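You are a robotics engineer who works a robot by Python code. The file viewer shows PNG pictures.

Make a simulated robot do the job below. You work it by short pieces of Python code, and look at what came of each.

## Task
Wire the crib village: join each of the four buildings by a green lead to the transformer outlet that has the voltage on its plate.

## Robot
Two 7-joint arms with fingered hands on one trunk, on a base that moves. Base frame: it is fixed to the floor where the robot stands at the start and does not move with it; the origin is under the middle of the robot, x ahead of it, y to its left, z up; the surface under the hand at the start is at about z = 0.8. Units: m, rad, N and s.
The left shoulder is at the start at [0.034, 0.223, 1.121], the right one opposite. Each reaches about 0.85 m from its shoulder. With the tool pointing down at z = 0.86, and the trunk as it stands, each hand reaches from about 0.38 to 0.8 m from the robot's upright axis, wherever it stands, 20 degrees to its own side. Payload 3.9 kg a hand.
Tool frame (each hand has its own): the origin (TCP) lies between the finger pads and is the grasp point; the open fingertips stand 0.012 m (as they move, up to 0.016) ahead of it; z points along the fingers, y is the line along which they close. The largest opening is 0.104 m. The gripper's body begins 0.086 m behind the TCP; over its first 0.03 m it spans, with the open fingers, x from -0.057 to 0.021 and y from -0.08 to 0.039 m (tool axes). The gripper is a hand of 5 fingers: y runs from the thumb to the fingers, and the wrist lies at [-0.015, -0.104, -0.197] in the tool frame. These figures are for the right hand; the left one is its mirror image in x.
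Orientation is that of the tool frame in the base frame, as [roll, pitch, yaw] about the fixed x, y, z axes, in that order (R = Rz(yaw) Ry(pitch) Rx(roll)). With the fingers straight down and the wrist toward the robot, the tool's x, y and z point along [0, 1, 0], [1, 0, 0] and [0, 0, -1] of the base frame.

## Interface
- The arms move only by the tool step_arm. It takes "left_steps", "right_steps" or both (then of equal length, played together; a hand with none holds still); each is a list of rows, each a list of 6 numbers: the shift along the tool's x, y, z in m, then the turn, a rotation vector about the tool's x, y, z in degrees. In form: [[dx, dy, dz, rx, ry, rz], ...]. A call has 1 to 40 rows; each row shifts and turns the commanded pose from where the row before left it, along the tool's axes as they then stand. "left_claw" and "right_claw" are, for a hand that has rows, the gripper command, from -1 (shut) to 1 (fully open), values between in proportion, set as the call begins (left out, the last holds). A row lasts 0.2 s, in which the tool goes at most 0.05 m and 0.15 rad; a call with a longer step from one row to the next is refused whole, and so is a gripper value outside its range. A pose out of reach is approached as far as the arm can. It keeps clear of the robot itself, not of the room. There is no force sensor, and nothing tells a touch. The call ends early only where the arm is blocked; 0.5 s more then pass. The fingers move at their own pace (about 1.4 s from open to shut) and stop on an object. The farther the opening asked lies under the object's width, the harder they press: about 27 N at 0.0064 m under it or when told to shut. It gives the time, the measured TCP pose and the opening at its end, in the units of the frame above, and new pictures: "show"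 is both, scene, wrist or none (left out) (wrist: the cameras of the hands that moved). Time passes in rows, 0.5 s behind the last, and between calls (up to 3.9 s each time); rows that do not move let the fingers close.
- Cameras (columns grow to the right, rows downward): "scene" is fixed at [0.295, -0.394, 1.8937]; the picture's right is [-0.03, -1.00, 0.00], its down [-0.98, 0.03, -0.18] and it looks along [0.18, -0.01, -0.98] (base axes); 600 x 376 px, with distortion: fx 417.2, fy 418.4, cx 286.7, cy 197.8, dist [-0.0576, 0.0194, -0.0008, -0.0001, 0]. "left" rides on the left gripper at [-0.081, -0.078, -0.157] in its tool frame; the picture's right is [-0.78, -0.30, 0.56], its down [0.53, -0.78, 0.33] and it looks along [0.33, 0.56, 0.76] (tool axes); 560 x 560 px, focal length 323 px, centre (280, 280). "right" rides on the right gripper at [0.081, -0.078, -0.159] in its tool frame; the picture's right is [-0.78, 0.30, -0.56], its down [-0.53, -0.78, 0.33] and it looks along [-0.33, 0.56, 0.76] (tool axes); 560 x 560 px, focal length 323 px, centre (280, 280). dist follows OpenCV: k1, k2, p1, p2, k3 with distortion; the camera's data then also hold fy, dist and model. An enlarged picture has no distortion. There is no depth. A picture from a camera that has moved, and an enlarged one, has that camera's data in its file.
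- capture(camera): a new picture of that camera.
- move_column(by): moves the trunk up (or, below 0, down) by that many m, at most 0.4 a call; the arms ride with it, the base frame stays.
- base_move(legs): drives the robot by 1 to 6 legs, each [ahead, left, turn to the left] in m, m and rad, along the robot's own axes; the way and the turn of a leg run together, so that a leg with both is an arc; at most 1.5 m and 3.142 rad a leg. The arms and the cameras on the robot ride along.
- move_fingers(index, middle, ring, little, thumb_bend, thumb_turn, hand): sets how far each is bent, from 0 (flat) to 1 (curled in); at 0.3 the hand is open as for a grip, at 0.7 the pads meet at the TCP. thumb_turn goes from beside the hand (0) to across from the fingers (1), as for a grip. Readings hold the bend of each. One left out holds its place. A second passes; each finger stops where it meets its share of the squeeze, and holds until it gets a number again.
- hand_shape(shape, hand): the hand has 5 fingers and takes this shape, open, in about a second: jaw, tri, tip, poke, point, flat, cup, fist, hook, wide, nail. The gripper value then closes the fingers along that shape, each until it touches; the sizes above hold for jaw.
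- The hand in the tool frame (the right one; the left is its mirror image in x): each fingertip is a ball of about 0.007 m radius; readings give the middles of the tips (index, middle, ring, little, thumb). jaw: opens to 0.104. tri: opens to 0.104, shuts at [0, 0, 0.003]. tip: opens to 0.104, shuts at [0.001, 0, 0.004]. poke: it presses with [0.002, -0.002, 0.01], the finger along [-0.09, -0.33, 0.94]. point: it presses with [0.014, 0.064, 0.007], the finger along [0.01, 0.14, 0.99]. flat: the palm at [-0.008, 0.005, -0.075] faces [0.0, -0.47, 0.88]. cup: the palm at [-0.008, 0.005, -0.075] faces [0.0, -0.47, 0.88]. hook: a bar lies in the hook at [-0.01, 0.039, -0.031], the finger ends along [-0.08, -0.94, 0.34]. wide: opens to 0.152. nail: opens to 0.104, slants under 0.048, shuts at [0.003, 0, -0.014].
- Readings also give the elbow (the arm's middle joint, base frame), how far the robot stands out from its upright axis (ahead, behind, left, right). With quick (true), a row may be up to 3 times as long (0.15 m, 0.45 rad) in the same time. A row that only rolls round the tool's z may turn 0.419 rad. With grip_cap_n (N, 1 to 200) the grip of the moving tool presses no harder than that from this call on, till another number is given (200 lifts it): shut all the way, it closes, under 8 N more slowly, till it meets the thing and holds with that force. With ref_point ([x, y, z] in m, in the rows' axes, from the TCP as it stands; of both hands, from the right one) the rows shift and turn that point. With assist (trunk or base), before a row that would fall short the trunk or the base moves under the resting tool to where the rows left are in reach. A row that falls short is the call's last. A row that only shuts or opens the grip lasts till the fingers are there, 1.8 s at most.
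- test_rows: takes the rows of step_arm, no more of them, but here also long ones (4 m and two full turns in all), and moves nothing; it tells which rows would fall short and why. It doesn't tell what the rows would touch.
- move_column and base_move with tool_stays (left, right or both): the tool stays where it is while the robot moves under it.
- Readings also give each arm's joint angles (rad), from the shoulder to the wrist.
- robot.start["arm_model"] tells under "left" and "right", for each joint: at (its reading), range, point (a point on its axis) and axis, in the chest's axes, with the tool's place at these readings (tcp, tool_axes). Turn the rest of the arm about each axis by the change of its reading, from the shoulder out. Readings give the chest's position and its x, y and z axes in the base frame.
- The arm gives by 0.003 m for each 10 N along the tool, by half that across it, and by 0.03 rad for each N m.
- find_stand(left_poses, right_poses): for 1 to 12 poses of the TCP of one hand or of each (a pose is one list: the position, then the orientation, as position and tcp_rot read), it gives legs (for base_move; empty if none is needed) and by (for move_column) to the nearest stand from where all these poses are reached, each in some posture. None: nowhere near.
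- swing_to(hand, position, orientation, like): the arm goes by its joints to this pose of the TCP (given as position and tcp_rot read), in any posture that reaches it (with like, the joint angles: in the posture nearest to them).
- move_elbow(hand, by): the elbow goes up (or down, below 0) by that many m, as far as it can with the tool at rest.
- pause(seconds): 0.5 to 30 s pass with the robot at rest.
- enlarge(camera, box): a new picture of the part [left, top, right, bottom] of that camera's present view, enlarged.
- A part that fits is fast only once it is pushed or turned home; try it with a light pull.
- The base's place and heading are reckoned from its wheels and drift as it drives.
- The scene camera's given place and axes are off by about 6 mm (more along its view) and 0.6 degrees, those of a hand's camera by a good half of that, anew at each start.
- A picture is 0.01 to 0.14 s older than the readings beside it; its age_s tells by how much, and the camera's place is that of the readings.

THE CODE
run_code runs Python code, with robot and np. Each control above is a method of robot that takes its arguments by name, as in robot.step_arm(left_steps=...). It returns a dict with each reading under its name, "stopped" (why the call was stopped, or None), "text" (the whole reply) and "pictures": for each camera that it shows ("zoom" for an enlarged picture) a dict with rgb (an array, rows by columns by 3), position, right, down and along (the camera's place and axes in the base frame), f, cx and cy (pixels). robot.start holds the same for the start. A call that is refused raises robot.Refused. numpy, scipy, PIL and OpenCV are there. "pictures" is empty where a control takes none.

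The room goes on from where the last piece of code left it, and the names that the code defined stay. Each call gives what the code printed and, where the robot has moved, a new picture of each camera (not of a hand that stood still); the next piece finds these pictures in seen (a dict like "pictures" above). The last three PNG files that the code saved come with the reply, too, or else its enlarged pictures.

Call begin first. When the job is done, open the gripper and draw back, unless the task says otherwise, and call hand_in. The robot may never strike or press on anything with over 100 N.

Request:
begin()

```text
The code runs in /workdir/runs/start0.
t: 0.0
left_position: [0.4939, -0.0967, 1.0777]
left_tcp_rot: [-3.139, -0.002, 1.571]
left_grip_width: 0.1035
left_shape: jaw
left_bend: [0.3, 0.3, 0.3, 0.3, 0.3, 0.97]
left_fingertips: [[-0.0067, 0.0577, 0.0031], [0.0112, 0.0588, 0.0042], [0.0283, 0.0599, 0.0002], [0.0432, 0.0568, -0.019], [0.0, -0.0587, 0.0023]]
left_joint angles: [1.691, -0.044, -1.108, 1.487, 0.876, -1.915, 1.257]
left_elbow: [0.361, 0.191, 1.1421]
right_position: [0.3665, -0.4813, 1.0863]
right_tcp_rot: [-3.14, -0.002, 1.569]
right_grip_width: 0.1036
right_shape: jaw
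right_bend: [0.3, 0.3, 0.3, 0.3, 0.3, 0.97]
right_fingertips: [[0.0061, 0.0573, 0.0032], [-0.0107, 0.0591, 0.004], [-0.0281, 0.0587, 0.0001], [-0.043, 0.0572, -0.0191], [0.0002, -0.0591, 0.0025]]
right_joint angles: [0.304, 1.332, 0.59, 1.943, 1.419, -1.789, 0.237]
right_elbow: [0.0667, -0.542, 1.0585]
trunk travel left (down, up): [-0.24, 0.152]
robot x, y, heading: [0.0015, -0.0002, -0.001]
stands out: [0.571, 0.398, 0.281, 0.612]
chest position: [-0.0054, -0.0027, 1.1248]
chest axes: [[0.9964, 0.0002, -0.0848], [0.0, 1.0, 0.0026], [0.0848, -0.0026, 0.9964]]
at 0 s; pictures: scene, right, left
```

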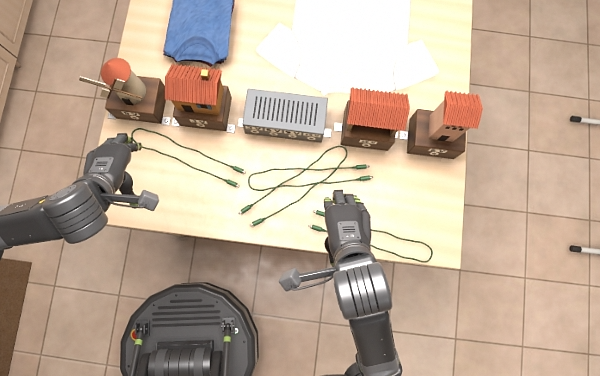

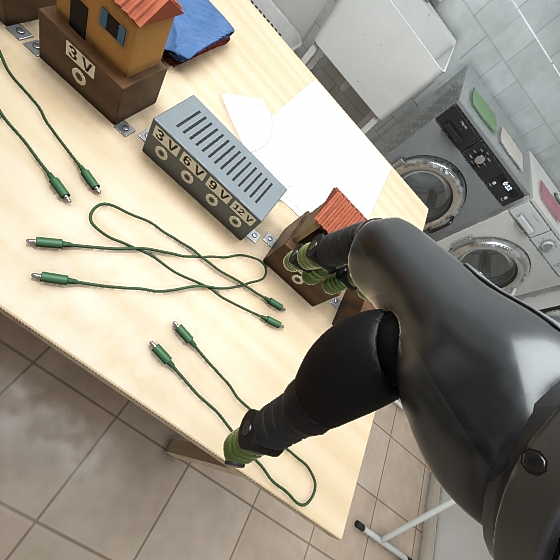

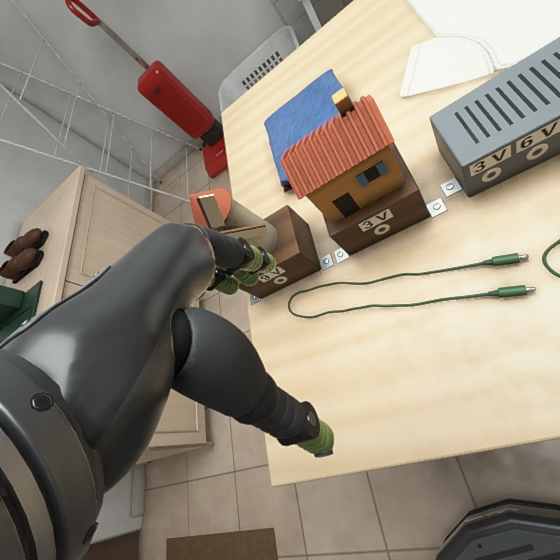

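```python
print(robot.start.keys())
for k,v in robot.start.items():
    if k not in ('pictures','text'): print(k, v)
for c,p in robot.start['pictures'].items():
    print(c,{k:v for k,v in p.items() if k!='rgb'})
r1=robot.enlarge(camera='scene',box=[70,40,250,160])
r2=robot.enlarge(camera='scene',box=[225,70,385,170])
r3=robot.enlarge(camera='scene',box=[335,70,495,170])
```

```text
dict_keys(['stopped', 'text', 't', 'left_position', 'left_tcp_rot', 'left_grip_width', 'left_shape', 'left_bend', 'left_fingertips', 'left_joint angles', 'left_elbow', 'right_position', 'right_tcp_rot', 'right_grip_width', 'right_shape', 'right_bend', 'right_fingertips', 'right_joint angles', 'right_elbow', 'trunk travel left (down, up)', 'robot x, y, heading', 'stands out', 'chest position', 'chest axes', 'pictures', 'arm_model'])
stopped None
t 0.0
left_position [0.4939, -0.0967, 1.0777]
left_tcp_rot [-3.139, -0.002, 1.571]
left_grip_width 0.1035
left_shape jaw
left_bend [0.3, 0.3, 0.3, 0.3, 0.3, 0.97]
left_fingertips [[-0.0067, 0.0577, 0.0031], [0.0112, 0.0588, 0.0042], [0.0283, 0.0599, 0.0002], [0.0432, 0.0568, -0.019], [0.0, -0.0587, 0.0023]]
left_joint angles [1.691, -0.044, -1.108, 1.487, 0.876, -1.915, 1.257]
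left_elbow [0.361, 0.191, 1.1421]
right_position [0.3665, -0.4813, 1.0863]
right_tcp_rot [-3.14, -0.002, 1.569]
right_grip_width 0.1036
right_shape jaw
right_bend [0.3, 0.3, 0.3, 0.3, 0.3, 0.97]
right_fingertips [[0.0061, 0.0573, 0.0032], [-0.0107, 0.0591, 0.004], [-0.0281, 0.0587, 0.0001], [-0.043, 0.0572, -0.0191], [0.0002, -0.0591, 0.0025]]
right_joint angles [0.304, 1.332, 0.59, 1.943, 1.419, -1.789, 0.237]
right_elbow [0.0667, -0.542, 1.0585]
trunk travel left (down, up) [-0.24, 0.152]
robot x, y, heading [0.0015, -0.0002, -0.001]
stands out [0.571, 0.398, 0.281, 0.612]
chest position [-0.0054, -0.0027, 1.1248]
chest axes [[0.9964, 0.0002, -0.0848], [0.0, 1.0, 0.0026], [0.0848, -0.0026, 0.9964]]
arm_model {'left': {'at': [1.69053, -0.04311, -1.10916, 1.4865, 0.87616, -1.91428, 1.25699], 'range': [[-1.15192, 2.96706], [-0.40143, 2.56563], [-2.56563, 2.56563], [0.03491, 2.51327], [-2.86234, 2.86234], [-2.00713, 2.00713], [-3.00197, 3.00197]], 'point': [[0.039, 0.1565, 0.0001], [0.039, 0.226, 0.0], [0.1365, 0.2218, 0.0118], [0.3621, 0.1941, 0.0482], [0.3812, 0.1082, 0.0933], [0.3795, -0.0755, 0.1855], [0.4162, -0.0757, 0.1445]], 'axis': [[-0.0002, -1.0, 0.0026], [-0.1203, 0.0026, 0.9927], [-0.9918, 0.043, -0.1203], [0.0886, -0.4474, -0.8899], [0.0082, 0.8937, -0.4485], [-0.7085, -0.3113, -0.6333], [-0.6672, 0.0031, 0.7449]], 'slides': [False, False, False, False, False, False, False], 'tcp': [0.5003, -0.0913, -0.0022], 'tool_axes': [[0.0, 1.0, -0.0042], [0.9964, 0.0004, 0.0846], [0.0846, -0.0042, -0.9964]]}, 'right': {'at': [0.30351, 1.33204, 0.58922, 1.94342, 1.4186, -1.78966, 0.23771], 'range': [[-1.15192, 2.96706], [-0.40143, 2.56563], [-2.56563, 2.56563], [0.03491, 2.51327], [-2.86234, 2.86234], [-2.00713, 2.00713], [-3.00197, 3.00197]], 'point': [[0.0389, -0.1506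, 0.001], [0.0389, -0.2201, 0.0011], [0.0459, -0.3156, -0.0208], [0.0747, -0.5412, -0.0566], [0.135, -0.5377, 0.0216], [0.2506, -0.4897, 0.1847], [0.2873, -0.4899, 0.1437]], 'axis': [[-0.0002, -1.0, 0.0026], [-0.9541, -0.0006, -0.2996], [0.0706, -0.9723, -0.223], [-0.7723, -0.1948, 0.6047], [0.5624, 0.2333, 0.7933], [0.1751, -0.9712, 0.1615], [0.6668, -0.0037, -0.7452]], 'slides': [False, False, False, False, False, False, False], 'tcp': [0.3713, -0.4756, -0.0032], 'tool_axes': [[0.0005, 1.0, -0.0045], [0.9965, -0.0001, 0.0841], [0.0841, -0.0046, -0.9964]]}}
scene {'position': array([ 0.295 , -0.394 ,  1.8937]), 'right': array([-0.0282, -0.9996,  0.    ]), 'down': array([-0.9835,  0.0277, -0.1788]), 'along': array([ 0.1787, -0.005 , -0.9839]), 'f': 417.2, 'cx': 286.7, 'cy': 197.8, 'fy': 418.4, 'dist': array([-0.0576,  0.0194, -0.0008, -0.0001,  0.    ]), 'model': 'radial', 'age_s': 0.038}
right {'position': array([ 0.2877, -0.3992,  1.245 ]), 'right': array([ 0.2974, -0.7764,  0.5557]), 'down': array([-0.7767, -0.5352, -0.3321]), 'along': array([ 0.5552, -0.3328, -0.7622]), 'f': 323.1, 'cx': 280.0, 'cy': 280.0, 'age_s': 0.034}
left {'position': array([ 0.4175, -0.1783,  1.2351]), 'right': array([-0.2957, -0.7757, -0.5575]), 'down': array([-0.7767,  0.5349, -0.3324]), 'along': array([ 0.5561,  0.3346, -0.7608]), 'f': 323.1, 'cx': 280.0, 'cy': 280.0, 'age_s': 0.013}
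at 0 s; pictures: 002_zoom.png, 003_zoom.png, 004_zoom.png
```

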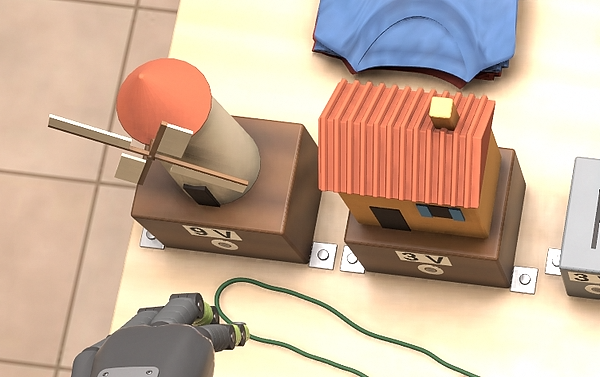

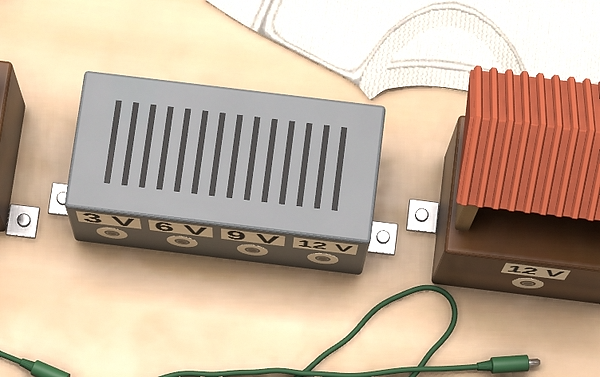

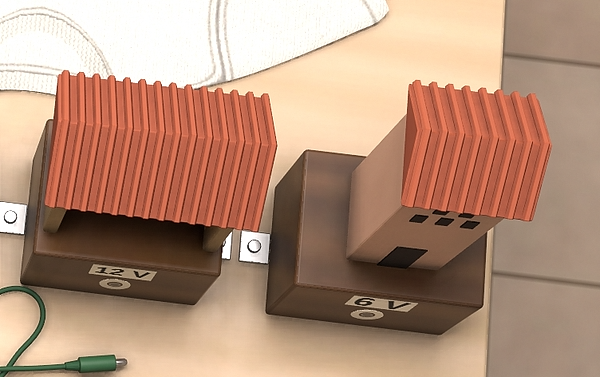

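```python
r4=robot.enlarge(camera='scene',box=[215,135,385,240])
r5=robot.enlarge(camera='right',box=[20,180,300,380])
r6=robot.enlarge(camera='right',box=[130,90,290,250])
```

```text
at 0 s; pictures: 005_zoom.png, 006_zoom.png, 007_zoom.png
```

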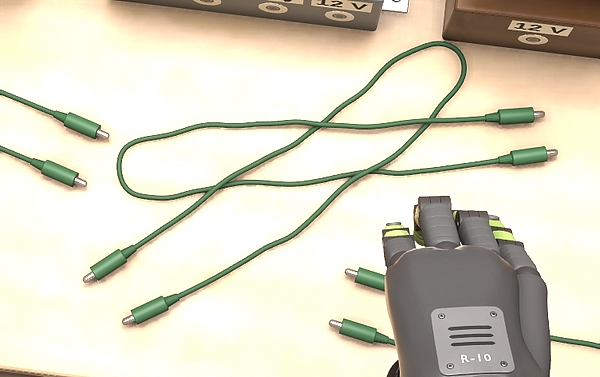

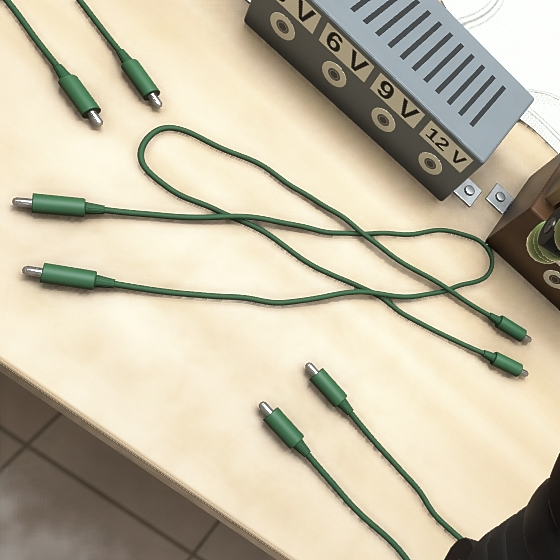

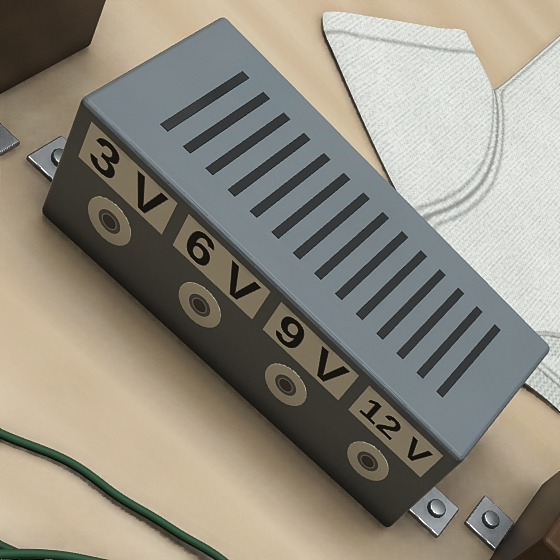

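```python
r7=robot.enlarge(camera='left',box=[460,220,560,320])
r8=robot.enlarge(camera='left',box=[320,160,460,280])
r9=robot.enlarge(camera='right',box=[15,215,105,305])
```

```text
at 0 s; pictures: 008_zoom.png, 009_zoom.png, 010_zoom.png
```

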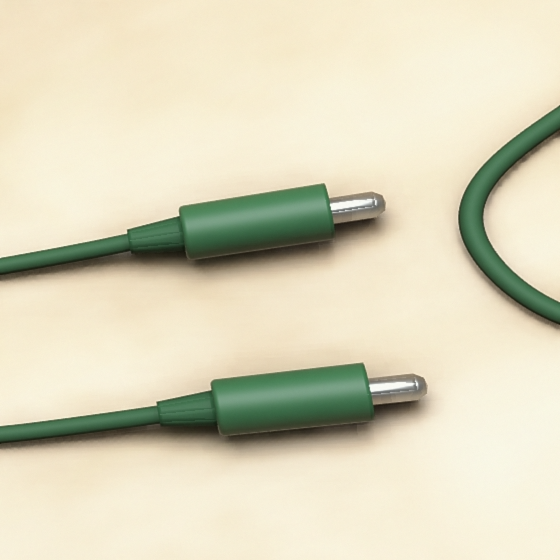

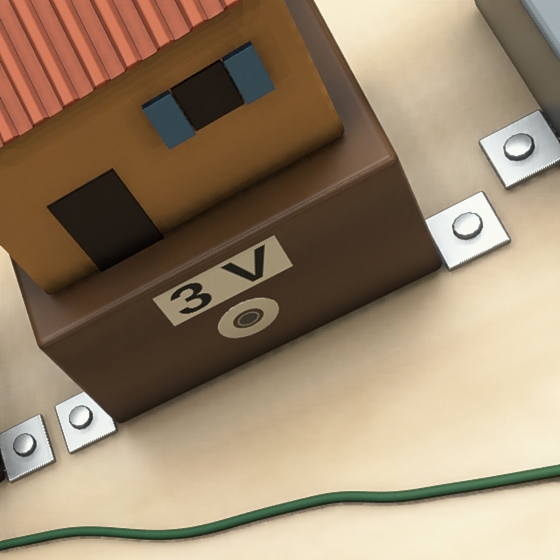

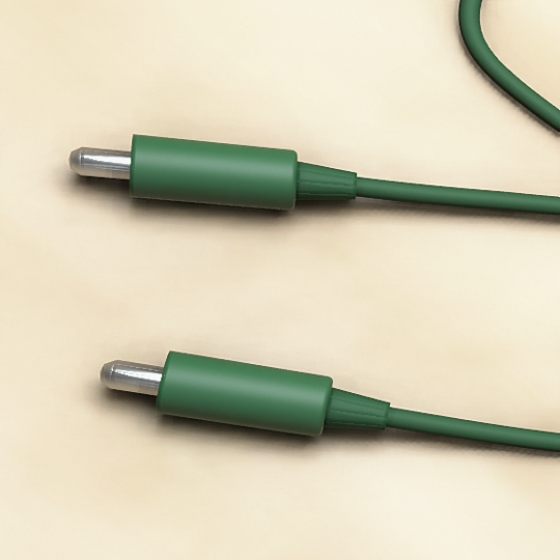

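```python
import time, cv2
from PIL import Image, ImageDraw
from scipy.spatial.transform import Rotation as Rot
np.set_printoptions(precision=4, suppress=True)
def ray(p,u,v):
    if 'dist' in p and p['dist'] is not None and np.any(p['dist']):
        K=np.array([[p['f'],0,p['cx']],[0,p.get('fy',p['f']),p['cy']],[0,0,1]])
        x,y=cv2.undistortPoints(np.array([[[u,v]]],float),K,np.array(p['dist']))[0,0]
    else:
        x=(u-p['cx'])/p['f']; y=(v-p['cy'])/p.get('fy',p['f'])
    d=np.array(p['along'])+x*np.array(p['right'])+y*np.array(p['down'])
    return np.array(p['position']),d/np.linalg.norm(d)
def onz(p,u,v,z):
    o,d=ray(p,u,v); return o+d*(z-o[2])/d[2]
def tri(*obs):
    A=np.zeros((3,3));b=np.zeros(3);rs=[ray(*o) for o in obs]
    for o,d in rs:
        M=np.eye(3)-np.outer(d,d);A+=M;b+=M@o
    X=np.linalg.solve(A,b)
    return X,[round(float(np.linalg.norm(np.cross(X-o,d))),4) for o,d in rs]
def proj(p,X):
    d=np.array(X)-p['position'];x=d@p['right']/(d@p['along']);y=d@p['down']/(d@p['along'])
    if 'dist' in p and p['dist'] is not None and np.any(p['dist']):
        k1,k2,p1,p2,k3=p['dist'];r2=x*x+y*y;s=1+k1*r2+k2*r2*r2+k3*r2**3
        x,y=x*s+2*p1*x*y+p2*(r2+2*x*x),y*s+p1*(r2+2*y*y)+2*p2*x*y
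    return np.array([p['cx']+p['f']*x,p['cy']+p.get('fy',p['f'])*y])
Z=[r['pictures']['zoom'] for r in (r1,r2,r3,r4,r5,r6,r7,r8,r9)]
print({k:v for k,v in Z[0].items() if k!='rgb'})
S0=robot.start['pictures']
# transformer sockets
for n,a,b in [('3',(115,233),(110,221)),('6',(182,241),(199,305)),('9',(252,250),(286,384)),('12',(322,259),(367,461))]:
    print(n,tri((Z[1],*a),(Z[5],*b)))
print('T3 L/R',tri((S0['left'],491,174),(Z[5],110,221)))
print('house',tri((Z[0],431,269),(Z[7],248,318)), tri((S0['right'],80,76),(Z[7],248,318)))
print('pinA1',tri((Z[3],108,136),(Z[6],385,204),(Z[4],159,107)),tri((Z[6],385,204),(Z[4],159,107)))
print('pinA2',tri((Z[3],86,184),(Z[6],427,385),(Z[4],100,127)),tri((Z[6],427,385),(Z[4],100,127)))
print('bolt',tri((Z[7],467,225),(Z[0],525,279)),tri((Z[7],518,146),(Z[5],59,156)))
```

```text
{'position': array([ 0.295 , -0.394 ,  1.8937]), 'right': array([-0.0282, -0.9996,  0.    ]), 'down': array([-0.9835,  0.0277, -0.1788]), 'along': array([ 0.1787, -0.005 , -0.9839]), 'f': 1280.5, 'cx': 695.6, 'cy': 492.3, 'age_s': 0.038}
3 (array([ 0.674 , -0.3181,  0.8157]), [0.0023, 0.0023])
6 (array([ 0.6686, -0.3677,  0.8111]), [0.0011, 0.0011])
9 (array([ 0.6603, -0.4191,  0.8117]), [0.0005, 0.0005])
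12 (array([ 0.6526, -0.4704,  0.8097]), [0.0001, 0.0001])
T3 L/R (array([ 0.6658, -0.3179,  0.8254]), [0.0008, 0.0008])
house (array([ 0.6961, -0.1735,  0.8159]), [0.0025, 0.0025]) (array([ 0.6836, -0.1757,  0.8325]), [0.0003, 0.0003])
pinA1 (array([ 0.5629, -0.2899,  0.7967]), [0.0034, 0.0019, 0.0036]) (array([ 0.5591, -0.2896,  0.801 ]), [0.0019, 0.0019])
pinA2 (array([ 0.5261, -0.2728,  0.796 ]), [0.0032, 0.0019, 0.0041]) (array([ 0.5232, -0.2727,  0.7991]), [0.0026, 0.0026])
bolt (array([ 0.6926, -0.2529,  0.7929]), [0.0022, 0.0022]) (array([ 0.6981, -0.28  ,  0.8046]), [0.0008, 0.0008])
at 0 s; pictures: none, as the robot has not moved
```

```python
def show(r,h):
    print(h,r.get('stopped'),r[h+'_position'],r[h+'_tcp_rot'],'w',r[h+'_grip_width'],r[h+'_shape'],'bend',r[h+'_bend'])
    print('   tips',r[h+'_fingertips'])
ims=[]
for sh in ['tri','tip','nail']:
    r=robot.hand_shape(shape=sh,hand='right'); show(r,'right')
    for c in ([-0.55,-0.75,-1] if sh!='tri' else [-0.75]):
        r=robot.step_arm(right_steps=[[0]*6]*6,right_claw=c); show(r,'right')
        if c==-0.75:
            ims.append(robot.capture(camera='right')['pictures']['right']['rgb'])
Image.fromarray(np.hstack(ims)).save('shapes.png')
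print(r['text'])
```

```text
right None [0.3663, -0.4814, 1.0858] [-3.14, -0.004, 1.569] w 0.1025 tri bend [0.31, 0.3, 0.92, 0.92, 0.3, 0.97]
   tips [[0.0075, 0.0579, 0.0036], [-0.0094, 0.0591, 0.0046], [-0.0252, -0.0084, -0.0499], [-0.0364, -0.0105, -0.055], [0.0002, -0.0591, 0.0025]]
right None [0.3657, -0.4813, 1.0863] [-3.14, -0.004, 1.569] w 0.0112 tri bend [0.64, 0.65, 0.95, 0.96, 0.65, 1.0]
   tips [[0.0088, 0.0137, 0.0042], [-0.0093, 0.015, 0.0033], [-0.025, -0.0065, -0.0536], [-0.0362, -0.0079, -0.062], [0.0004, -0.0138, 0.0029]]
right None [0.3657, -0.4813, 1.0865] [-3.14, -0.004, 1.569] w 0.1021 tip bend [0.31, 0.92, 0.95, 0.96, 0.31, 0.97]
   tips [[0.002, 0.0562, 0.0023], [-0.0093, -0.0044, -0.0452], [-0.025, -0.0065, -0.0536], [-0.0362, -0.0079, -0.062], [0.0, -0.0574, 0.0021]]
right None [0.3657, -0.4813, 1.0864] [-3.14, -0.004, 1.569] w 0.0247 tip bend [0.61, 0.93, 0.95, 0.96, 0.61, 1.0]
   tips [[-0.0002, 0.0189, 0.0041], [-0.0084, -0.0041, -0.0476], [-0.025, -0.0065, -0.0536], [-0.0362, -0.0079, -0.062], [-0.0009, -0.0186, 0.0029]]
right None [0.3657, -0.4813, 1.0864] [-3.14, -0.004, 1.569] w 0.0114 tip bend [0.64, 0.93, 0.95, 0.96, 0.66, 1.0]
   tips [[0.0012, 0.0131, 0.0044], [-0.0084, -0.0041, -0.0476], [-0.025, -0.0065, -0.0536], [-0.0362, -0.0079, -0.062], [-0.0002, -0.0133, 0.0032]]
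right None [0.3657, -0.4813, 1.0864] [-3.14, -0.004, 1.569] w 0.0001 tip bend [0.76, 1.0, 1.0, 1.0, 0.76, 1.0]
   tips [[0.005, -0.0121, -0.0033], [-0.009, -0.0013, -0.057], [-0.0251, -0.0064, -0.064], [-0.0363, -0.0065, -0.0701], [-0.0056, 0.0063, -0.003]]
right None [0.3658, -0.4813, 1.0864] [-3.14, -0.004, 1.569] w 0.0942 nail bend [0.33, 0.93, 0.95, 0.97, 0.35, 0.99]
   tips [[0.0008, 0.0547, 0.0043], [-0.0082, -0.0039, -0.0471], [-0.0254, -0.0068, -0.0555], [-0.0372, -0.0077, -0.0623], [0.0002, -0.0554, 0.0018]]
right None [0.3657, -0.4813, 1.0864] [-3.14, -0.004, 1.569] w 0.0232 nail bend [0.71, 0.93, 0.95, 0.96, 0.5, 1.0]
   tips [[0.0021, 0.0193, -0.0143], [-0.0082, -0.0039, -0.0471], [-0.0255, -0.0069, -0.0554], [-0.0364, -0.0092, -0.0619], [0.0023, -0.0195, -0.015]]
right None [0.3657, -0.4813, 1.0864] [-3.14, -0.004, 1.569] w 0.0126 nail bend [0.73, 0.93, 0.95, 0.96, 0.5, 1.0]
   tips [[0.0034, 0.0134, -0.0131], [-0.0082, -0.0039, -0.0471], [-0.0255, -0.0069, -0.0554], [-0.0364, -0.0092, -0.0619], [0.0028, -0.0135, -0.015]]
right None [0.3657, -0.4813, 1.0864] [-3.14, -0.004, 1.569] w 0.0 nail bend [0.76, 1.0, 1.0, 1.0, 0.52, 1.0]
   tips [[0.0035, 0.0025, -0.0147], [-0.0082, -0.0034, -0.0575], [-0.0249, -0.0057, -0.0636], [-0.0353, -0.0067, -0.0698], [0.0014, -0.0056, -0.0143]]
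t: 20.7
left_position: [0.4939, -0.0969, 1.0775]
left_tcp_rot: [-3.139, -0.002, 1.571]
left_grip_width: 0.1035
left_shape: jaw
left_bend: [0.3, 0.3, 0.3, 0.3, 0.3, 0.97]
left_fingertips: [[-0.0067, 0.0577, 0.0031], [0.0112, 0.0588, 0.0042], [0.0283, 0.0599, 0.0002], [0.0432, 0.0568, -0.019], [0.0, -0.0587, 0.0023]]
left_joint angles: [1.691, -0.044, -1.11, 1.485, 0.876, -1.915, 1.257]
left_elbow: [0.361, 0.191, 1.1421]
right_position: [0.3657, -0.4813, 1.0864]
right_tcp_rot: [-3.14, -0.004, 1.569]
right_grip_width: 0.0
right_shape: nail
right_bend: [0.76, 1.0, 1.0, 1.0, 0.52, 1.0]
right_fingertips: [[0.0035, 0.0025, -0.0147], [-0.0082, -0.0034, -0.0575], [-0.0249, -0.0057, -0.0636], [-0.0353, -0.0067, -0.0698], [0.0014, -0.0056, -0.0143]]
right_joint angles: [0.305, 1.333, 0.592, 1.946, 1.422, -1.794, 0.243]
right_elbow: [0.0642, -0.5418, 1.0609]
right joints allow a turn about the tool's z of: [3.142, -2.793]
trunk travel left (down, up): [-0.24, 0.152]
robot x, y, heading: [0.0015, -0.0002, -0.001]
stands out: [0.571, 0.398, 0.281, 0.612]
chest position: [-0.0054, -0.0027, 1.1248]
chest axes: [[0.9964, 0.0002, -0.0848], [0.0, 1.0, 0.0026], [0.0848, -0.0026, 0.9964]]
at 21 s; pictures: scene, right, shapes.png
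```

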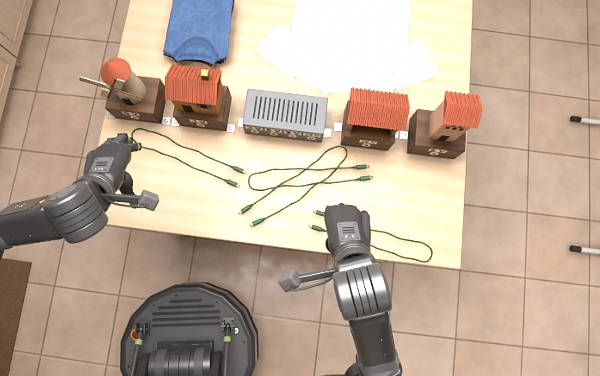

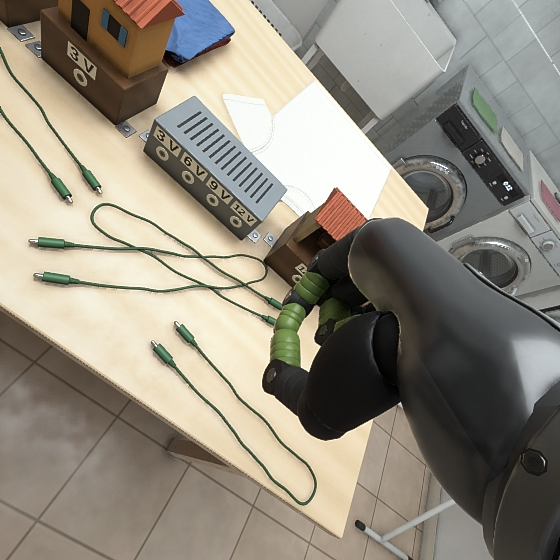

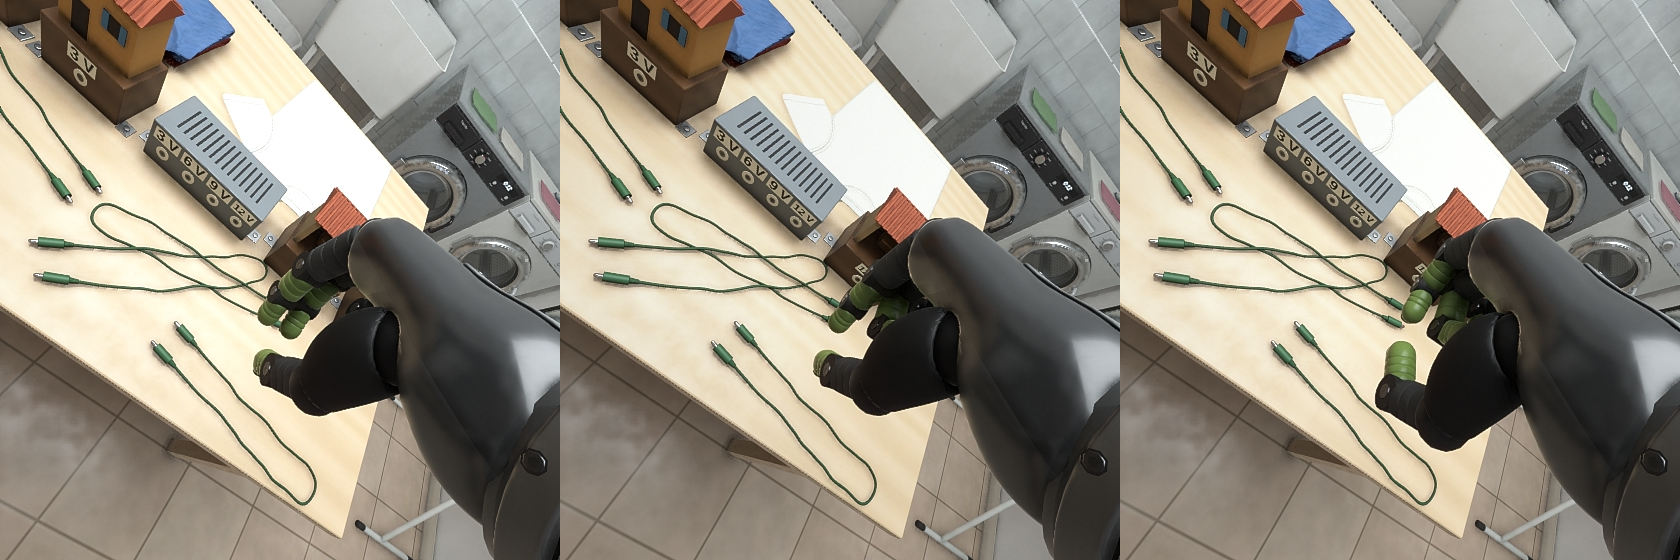

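```python
LAST={'r':r}
def Rm(rpy): return Rot.from_euler('xyz',rpy).as_matrix()
def rpy(R): return Rot.from_matrix(R).as_euler('xyz')
def upd(r):
    LAST['r']=r; return r
def pose(h,r=None):
    r=r or LAST['r']; return np.array(r[h+'_position'],float),Rm(r[h+'_tcp_rot'])
def rows_between(p0,R0,p1,R1,ds=0.04,da=0.12,n=None):
    rv=Rot.from_matrix(R0.T@R1).as_rotvec()
    if n is None: n=max(1,int(np.ceil(max(np.linalg.norm(p1-p0)/ds,np.linalg.norm(rv)/da))))
    rows=[];R=R0.copy();dR=Rot.from_rotvec(rv/n).as_matrix()
    for i in range(n):
        rows.append(list(map(float,R.T@((p1-p0)/n)))+list(map(float,np.degrees(rv/n))))
        R=R@dR
    return rows
def step(h,rows,claw=None,**kw):
    r=None
    for i in range(0,len(rows),40):
        a={h+'_steps':rows[i:i+40]}
        if claw is not None: a[h+'_claw']=claw
        r=upd(robot.step_arm(**a,**kw))
        if r['stopped']: print('STOPPED',r['stopped']); break
    return r
def goto(h,p=None,R=None,ds=0.04,da=0.12,claw=None,verbose=True,**kw):
    p0,R0=pose(h)
    p=p0 if p is None else np.array(p,float); R=R0 if R is None else R
    r=step(h,rows_between(p0,R0,p,R,ds,da),claw,**kw)
    p1,R1=pose(h)
    if verbose: print(h,'at',p1,'err mm',((p1-p)*1000).round(1),'deg',np.degrees(Rot.from_matrix(R1@R.T).as_rotvec()).round(2),'q',r[h+'_joint angles'])
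    return r
AM=robot.start['arm_model']
def fk(h,q,r=None,chest=None):
    m=AM[h];R=np.eye(3);t=np.zeros(3);pts=[]
    for i in range(7):
        a=np.array(m['axis'][i]);a=a/np.linalg.norm(a);c=np.array(m['point'][i])
        pts.append(R@c+t)
        Ri=Rot.from_rotvec(a*(q[i]-m['at'][i])).as_matrix()
        t=t+R@(c-Ri@c);R=R@Ri
    p=R@np.array(m['tcp'])+t;Rt=R@np.array(m['tool_axes']).T
    if chest is None:
        r=r or LAST['r'];chest=(np.array(r['chest position']),np.array(r['chest axes']).T)
    cp,C=chest
    return cp+C@p,C@Rt,[cp+C@x for x in pts]
for h in ['left','right']:
    p,R,pts=fk(h,r[h+'_joint angles']);print(p,rpy(R),pts[3],r[h+'_position'],r[h+'_elbow'])
    print(np.array(pts))
from scipy.optimize import least_squares
def ik(h,p,R,q0,chest=None,w=0.02):
    rg=np.array(AM[h]['range']);lo=rg[:,0]+0.03;hi=rg[:,1]-0.03
    q0=np.clip(q0,lo+1e-3,hi-1e-3)
    def f(q):
        P,Q,_=fk(h,q,chest=chest)
        return np.r_[(P-p)*10,Rot.from_matrix(Q@R.T).as_rotvec()*2,w*(q-q0)]
    s=least_squares(f,q0,bounds=(lo,hi))
    P,Q,pts=fk(h,s.x,chest=chest)
    return s.x,np.linalg.norm(P-p),Rot.from_matrix(Q@R.T).magnitude(),pts
def toolR(h,yaw,tilt=0,roll=0):
    # plug axis (pin direction) has heading yaw (deg); tilt: hand leans back from the pin; roll about the pin
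    a=np.radians(yaw);d=np.array([np.cos(a),np.sin(a),0]);z=np.array([0,0,-1.])
    x=d if h=='right' else -d
    R=np.c_[x,np.cross(z,x),z]
    side=np.cross([0,0,1.],d)
    R=Rot.from_rotvec(-side*np.radians(tilt)).as_matrix()@R
    return Rot.from_rotvec(d*np.radians(roll)).as_matrix()@R
print(toolR('right',0,25))
for h,y in [('right',-0.42),('right',-0.8),('right',-0.17),('left',-0.42),('left',-0.17),('left',0)]:
  for roll in [0,20,-20]:
    q,e,ea,pts=ik(h,np.array([0.64,y,0.83]),toolR(h,-8,25,roll),np.array(r[h+'_joint angles']))
    print(h,y,roll,q.round(2),round(e,4),round(ea,3),'elbow',pts[3],'wrist',pts[5])
```

```text
[ 0.493  -0.0939  1.0798] [-3.1412  0.0002  1.5721] [0.3594 0.191  1.1428] [0.4939, -0.0969, 1.0775] [0.361, 0.191, 1.1421]
[[ 0.0335  0.1538  1.122 ]
 [ 0.0335  0.2233  1.1221]
 [ 0.1316  0.219   1.1256]
 [ 0.3594  0.191   1.1428]
 [ 0.3824  0.105   1.1858]
 [ 0.3886 -0.079   1.2772]
 [ 0.4217 -0.079   1.2332]]
[ 0.3631 -0.4773  1.09  ] [-3.1406  0.0001  1.5692] [ 0.0642 -0.5438  1.061 ] [0.3657, -0.4813, 1.0864] [0.0642, -0.5418, 1.0609]
[[ 0.0334 -0.1533  1.1221]
 [ 0.0335 -0.2228  1.122 ]
 [ 0.0386 -0.3183  1.0995]
 [ 0.0642 -0.5438  1.061 ]
 [ 0.1306 -0.5403  1.1342]
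 [ 0.2588 -0.4921  1.2875]
 [ 0.2919 -0.4922  1.2435]]
[[ 0.9063  0.      0.4226]
 [ 0.     -1.      0.    ]
 [ 0.4226  0.     -0.9063]]
right -0.42 0 [ 0.89  0.39 -0.35  1.19 -0.2  -1.66  1.86] 0.0 0.0 elbow [ 0.2679 -0.3397  0.9243] wrist [ 0.5584 -0.3031  1.0025]
right -0.42 20 [ 0.89  0.42 -0.16  1.19  0.07 -1.64  1.82] 0.0 0.0 elbow [ 0.2636 -0.3535  0.9279] wrist [ 0.5493 -0.3678  1.0278]
right -0.42 -20 [ 0.91  0.36 -0.56  1.1  -0.44 -1.68  1.92] 0.0001 0.0 elbow [ 0.2741 -0.3269  0.9246] wrist [ 0.5657 -0.251   0.9564]
right -0.8 0 [ 1.3   0.73 -0.39  0.13  0.06 -0.63  1.48] 0.0558 0.16 elbow [ 0.2727 -0.4369  1.0536] wrist [ 0.4938 -0.6343  0.9907]
right -0.8 20 [ 1.32  0.79 -0.25  0.13  0.33 -0.74  1.28] 0.0702 0.247 elbow [ 0.2616 -0.4515  1.0637] wrist [ 0.4724 -0.6625  1.0101]
right -0.8 -20 [ 1.26  0.69 -0.61  0.13 -0.25 -0.59  1.83] 0.0475 0.112 elbow [ 0.28   -0.4218  1.0363] wrist [ 0.508  -0.6051  0.9574]
right -0.17 0 [ 1.01 -0.02 -0.63  1.06 -0.3  -1.9   2.18] 0.0001 0.0 elbow [ 0.3043 -0.2048  0.9374] wrist [ 0.5584 -0.0532  1.0025]
right -0.17 20 [ 0.92  0.03 -0.4   1.25 -0.13 -1.84  2.16] 0.0 0.0 elbow [ 0.2889 -0.2248  0.9159] wrist [ 0.5493 -0.1178  1.0278]
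right -0.17 -20 [ 1.1  -0.11 -0.85  0.76 -0.41 -1.92  2.2 ] 0.0001 0.001 elbow [ 0.3153 -0.1716  0.9618] wrist [ 0.5657 -0.001   0.9565]
left -0.42 0 [ 1.37 -0.37 -1.57  0.87  0.62 -1.14  2.76] 0.1695 0.754 elbow [0.3191 0.0858 1.037 ] wrist [ 0.4316 -0.1936  1.0036]
left -0.42 20 [ 1.32 -0.37 -1.57  0.92  0.35 -1.28  2.59] 0.1861 0.901 elbow [0.3147 0.0858 1.0233] wrist [ 0.4111 -0.1995  0.9895]
left -0.42 -20 [ 1.38 -0.37 -1.57  0.81  0.82 -0.99  2.86] 0.1522 0.597 elbow [0.3203 0.0858 1.0411] wrist [ 0.4487 -0.1863  1.0049]
left -0.17 0 [ 1.41 -0.37 -1.57  0.7   0.65 -1.52  2.64] 0.0468 0.252 elbow [0.3225 0.0858 1.0492] wrist [ 0.4801 -0.17    1.0097]
left -0.17 20 [ 1.33 -0.37 -1.57  0.77  0.35 -1.67  2.51] 0.0675 0.374 elbow [0.316  0.0858 1.0273] wrist [ 0.4517 -0.1813  0.9818]
left -0.17 -20 [ 1.45 -0.37 -1.57  0.59  0.91 -1.35  2.67] 0.0248 0.126 elbow [0.3255 0.0858 1.0625] wrist [ 0.5102 -0.1515  1.0252]
left 0 0 [ 1.31 -0.19 -1.32  0.77  0.37 -1.74  2.45] 0.0 0.0 elbow [0.3344 0.1414 1.0197] wrist [ 0.5294 -0.0899  1.0025]
left 0 20 [ 1.33 -0.37 -1.57  0.5   0.32 -1.75  2.4 ] 0.0055 0.031 elbow [0.3157 0.0858 1.0262] wrist [ 0.5142 -0.1331  0.959 ]
left 0 -20 [ 1.22 -0.03 -1.08  1.01  0.45 -1.67  2.46] 0.0 0.0 elbow [0.3345 0.1962 0.994 ] wrist [ 0.5385 -0.0253  1.0279]
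at 21 s; pictures: none, as the robot has not moved
```

```python
upd(robot.hand_shape(shape='tip',hand='right'))
step('right',[[0]*6]*2,claw=-0.4)
r=upd(robot.move_column(by=0.10)); print(r['text'])
pl,Rl=pose('left')
goto('left',[0.45,0.08,1.17])
Rw=toolR('right',-8,25)
p0,R0=pose('right')
rows=rows_between(p0,R0,np.array([0.52,-0.45,1.0]),Rw)
print(robot.test_rows(right_steps=rows)['text'])
```

```text
t: 28.3
left_position: [0.4952, -0.0967, 1.1761]
left_tcp_rot: [-3.136, -0.003, 1.57]
left_grip_width: 0.1035
left_shape: jaw
left_bend: [0.3, 0.3, 0.3, 0.3, 0.3, 0.97]
left_fingertips: [[-0.0067, 0.0577, 0.0031], [0.0112, 0.0588, 0.0042], [0.0283, 0.0599, 0.0002], [0.0432, 0.0568, -0.019], [0.0, -0.0587, 0.0023]]
left_joint angles: [1.438, -0.164, -0.869, 1.41, 0.539, -2.011, 1.018]
left_elbow: [0.3308, 0.1539, 1.1926]
right_position: [0.3657, -0.4802, 1.1866]
right_tcp_rot: [-3.138, -0.006, 1.572]
right_grip_width: 0.0301
right_shape: tip
right_bend: [0.57, 0.93, 0.95, 0.96, 0.59, 1.0]
right_fingertips: [[-0.0004, 0.0233, 0.004], [-0.0083, -0.0031, -0.0487], [-0.0248, -0.0063, -0.0558], [-0.0362, -0.0077, -0.062], [-0.0004, -0.0244, 0.0023]]
right_joint angles: [0.398, 1.339, 0.384, 1.899, 1.395, -1.756, 0.239]
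right_elbow: [0.0541, -0.5441, 1.1696]
trunk travel left (down, up): [-0.34, 0.052]
robot x, y, heading: [0.0015, -0.0002, -0.001]
stands out: [0.571, 0.342, 0.282, 0.613]
chest position: [-0.0251, -0.0038, 1.2255]
chest axes: [[0.9999, 0.0001, -0.0122], [0.0, 1.0, 0.0029], [0.0122, -0.0029, 0.9999]]
left at [0.4482 0.082  1.1723] err mm [-1.8  2.   2.3] deg [-0.06 -0.41  0.23] q [1.58, 0.515, -1.093, 1.984, 1.089, -1.881, 1.257]
every row is in reach
right fingertips at the last pose, as now bent (base frame): [[0.518, -0.474, 0.997], [0.493, -0.444, 1.04], [0.475, -0.437, 1.039], [0.463, -0.434, 1.041], [0.525, -0.427, 0.997]]
at 30 s; pictures: scene, right, left
```

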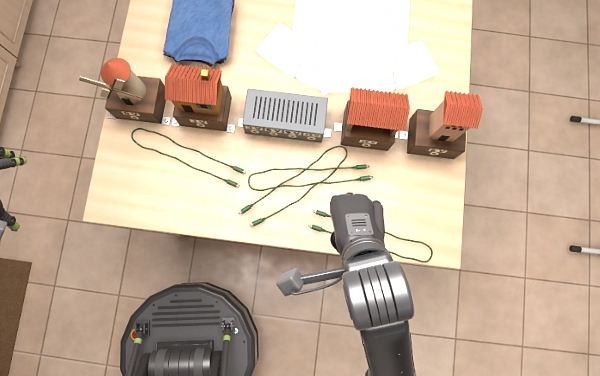

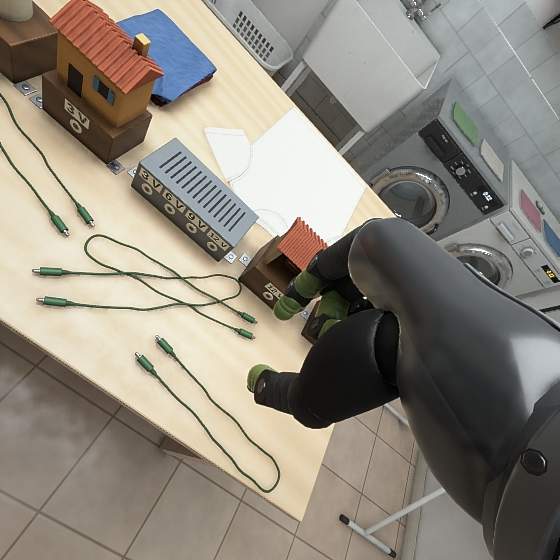

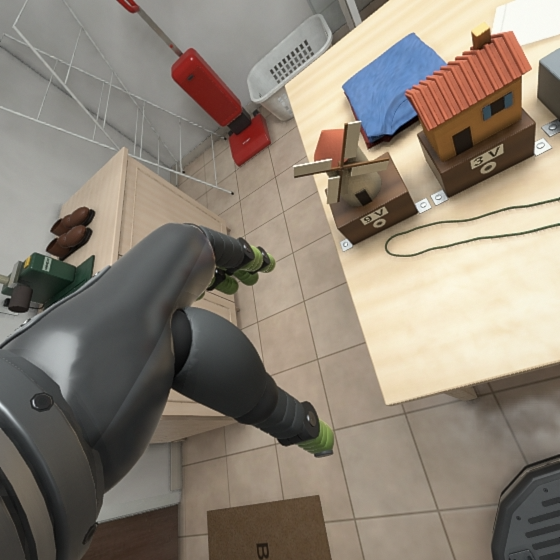

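```python
SCENE0=robot.enlarge(camera='scene',box=[70,40,500,280])['pictures']['zoom']
zw=robot.enlarge(camera='left',box=[280,100,440,260])['pictures']['zoom']
goto('right',[0.52,-0.45,1.0],Rw)
```

```text
right at [ 0.5199 -0.4498  0.9988] err mm [-0.1  0.2 -1.2] deg [-0.23  0.11 -0.3 ] q [0.656, 0.681, -0.339, 1.719, 0.035, -1.96, 1.883]
at 34 s; pictures: scene, right, 031_zoom.png, 032_zoom.png
```

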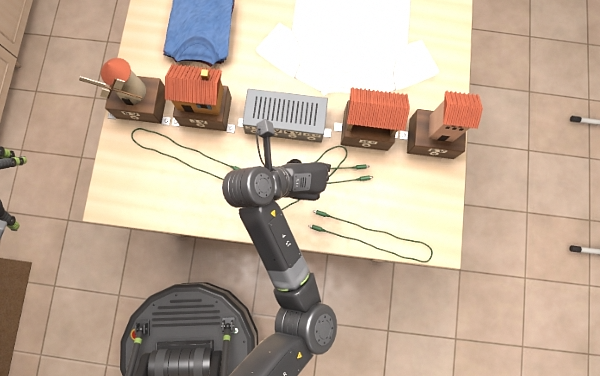

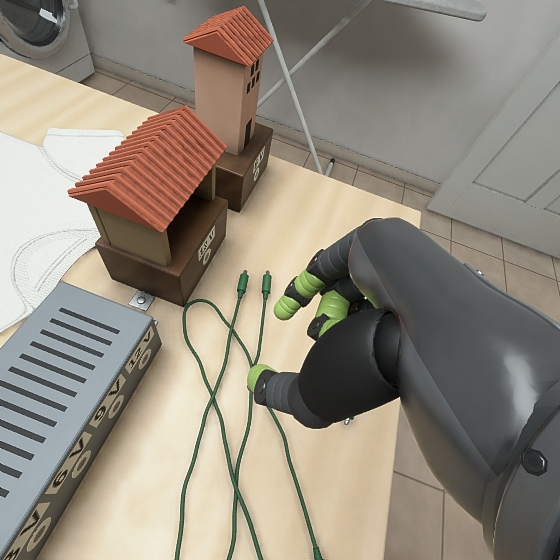

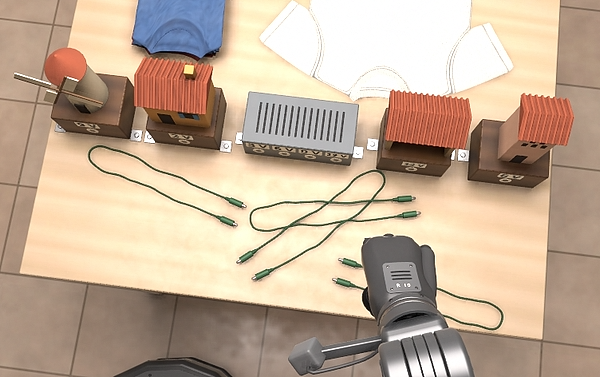

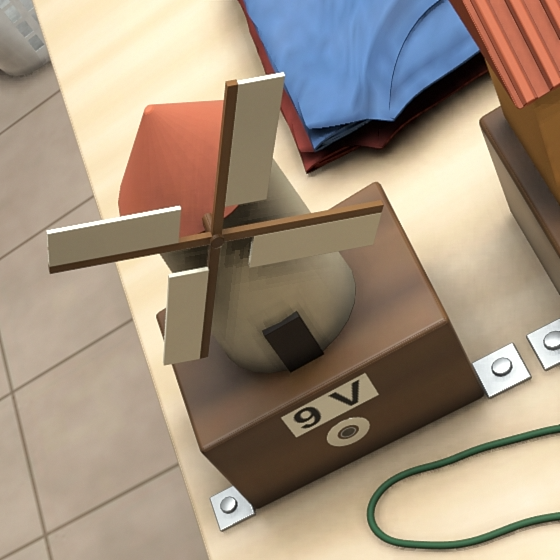

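```python
CAL={'scene':np.zeros(6),'left':np.zeros(6),'right':np.zeros(6)}
def corr(p,c=None):
    c=CAL[p['cam']] if c is None else c
    A=np.c_[p['right'],p['down'],p['along']]
    U,_,Vt=np.linalg.svd(A);A=U@Vt
    B=A@Rot.from_rotvec(c[3:]).as_matrix()
    q=dict(p);q['position']=np.array(p['position'])+A@c[:3];q['right'],q['down'],q['along']=B.T
    return q
def cap(cam):
    r=robot.capture(camera=cam);p=r['pictures'][cam];p['cam']=cam;return p
def zoom(cam,box):
    r=robot.enlarge(camera=cam,box=[int(round(b)) for b in box]);p=r['pictures']['zoom'];p['cam']=cam;return p
def zoomat(cam,X,size=0.06,full=None):
    full=full or cap(cam);c=corr(full)
    u,v=proj(c,X);dep=(np.array(X)-c['position'])@c['along']
    H,W=full['rgb'].shape[:2]
    if dep<0.02 or not(0<u<W and 0<v<H): return None
    hw=max(size/2*c['f']/dep,W/12);hh=hw*H/W
    hw=min(hw,W/2);hh=min(hh,H/2)
    u=np.clip(u,hw,W-hw);v=np.clip(v,hh,H-hh)
    return zoom(cam,[u-hw,v-hh,u+hw,v+hh])
def projN(p,X):
    d=np.asarray(X)-p['position'];w=d@p['along']
    x=d@p['right']/w;y=d@p['down']/w
    if 'dist' in p and p['dist'] is not None and np.any(p['dist']):
        k1,k2,p1,p2,k3=p['dist'];r2=x*x+y*y;s=1+k1*r2+k2*r2*r2+k3*r2**3
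        x,y=x*s+2*p1*x*y+p2*(r2+2*x*x),y*s+p1*(r2+2*y*y)+2*p2*x*y
    return np.stack([p['cx']+p['f']*x,p['cy']+p.get('fy',p['f'])*y],-1)
PIXOFF=0.5  # pixel i covers i..i+1
def rectify(p,X,e1,e2,half,res):
    c=corr(p);n1=int(round(half[0]/res));n2=int(round(half[1]/res))
    a=np.arange(-n1,n1+1)*res;b=np.arange(-n2,n2+1)*res
    G=np.array(X)+a[None,:,None]*np.array(e1)+b[:,None,None]*np.array(e2)
    uv=(projN(c,G)-PIXOFF).astype(np.float32)
    return cv2.remap(p['rgb'],uv[...,0],uv[...,1],cv2.INTER_LINEAR)
def face_axes(yaw):
    a=np.radians(yaw);d=np.array([np.cos(a),np.sin(a),0]);return d,np.array([np.sin(a),-np.cos(a),0]),np.array([0,0,-1.])
def sheet(ims,name,cols=4,scale=1):
    h=max(i.shape[0] for i in ims);w=max(i.shape[1] for i in ims);rows=(len(ims)+cols-1)//cols
    S=np.zeros((rows*h,min(cols,len(ims))*w,3),np.uint8)
    for k,i in enumerate(ims): S[k//cols*h:k//cols*h+i.shape[0],k%cols*w:k%cols*w+i.shape[1]]=i
    if scale!=1: S=cv2.resize(S,None,fx=scale,fy=scale,interpolation=cv2.INTER_AREA if scale<1 else cv2.INTER_CUBIC)
    Image.fromarray(S).save(name)
SK={'T3':np.array([0.666,-0.318,0.826]),'T6':np.array([0.659,-0.3675,0.826]),'T9':np.array([0.652,-0.417,0.826]),'T12':np.array([0.645,-0.4665,0.826]),
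    'house':np.array([0.686,-0.175,0.828])}
SK['mill']=onz(zw,348,432,0.826);SK['stable']=onz(Z[2],115,284,0.815)*[1,1,0]+[-0.004,0,0.826];SK['tower']=onz(Z[2],366,314,0.815)*[1,1,0]+[-0.004,0,0.826]
print(SK)
goto('right',[0.52,-0.45,0.90],toolR('right',-8,45,0))
f=cap('right');zs=[zoomat('right',SK[k],0.05,f) for k in ['T3','T6','T9','T12','stable','tower']]
d,e1,e2=face_axes(-8)
sheet([z['rgb'] for z in zs if z],'a.png',3)
sheet([rectify(z,SK[k],e1,e2,(0.02,0.02),0.0001) for z,k in zip(zs,['T3','T6','T9','T12','stable','tower']) if z],'b.png',3)
```

```text
{'T3': array([ 0.666, -0.318,  0.826]), 'T6': array([ 0.659 , -0.3675,  0.826 ]), 'T9': array([ 0.652, -0.417,  0.826]), 'T12': array([ 0.645 , -0.4665,  0.826 ]), 'house': array([ 0.686, -0.175,  0.828]), 'mill': array([0.7168, 0.0021, 0.826 ]), 'stable': array([ 0.6245, -0.618 ,  0.826 ]), 'tower': array([ 0.5966, -0.7999,  0.826 ])}
right at [ 0.5206 -0.4513  0.8999] err mm [ 0.6 -1.3 -0.1] deg [-0.02 -0.32  0.12] q [0.278, 0.663, -0.314, 1.751, -0.216, -1.482, 2.295]
at 35 s; pictures: scene, right, a.png, b.png
```

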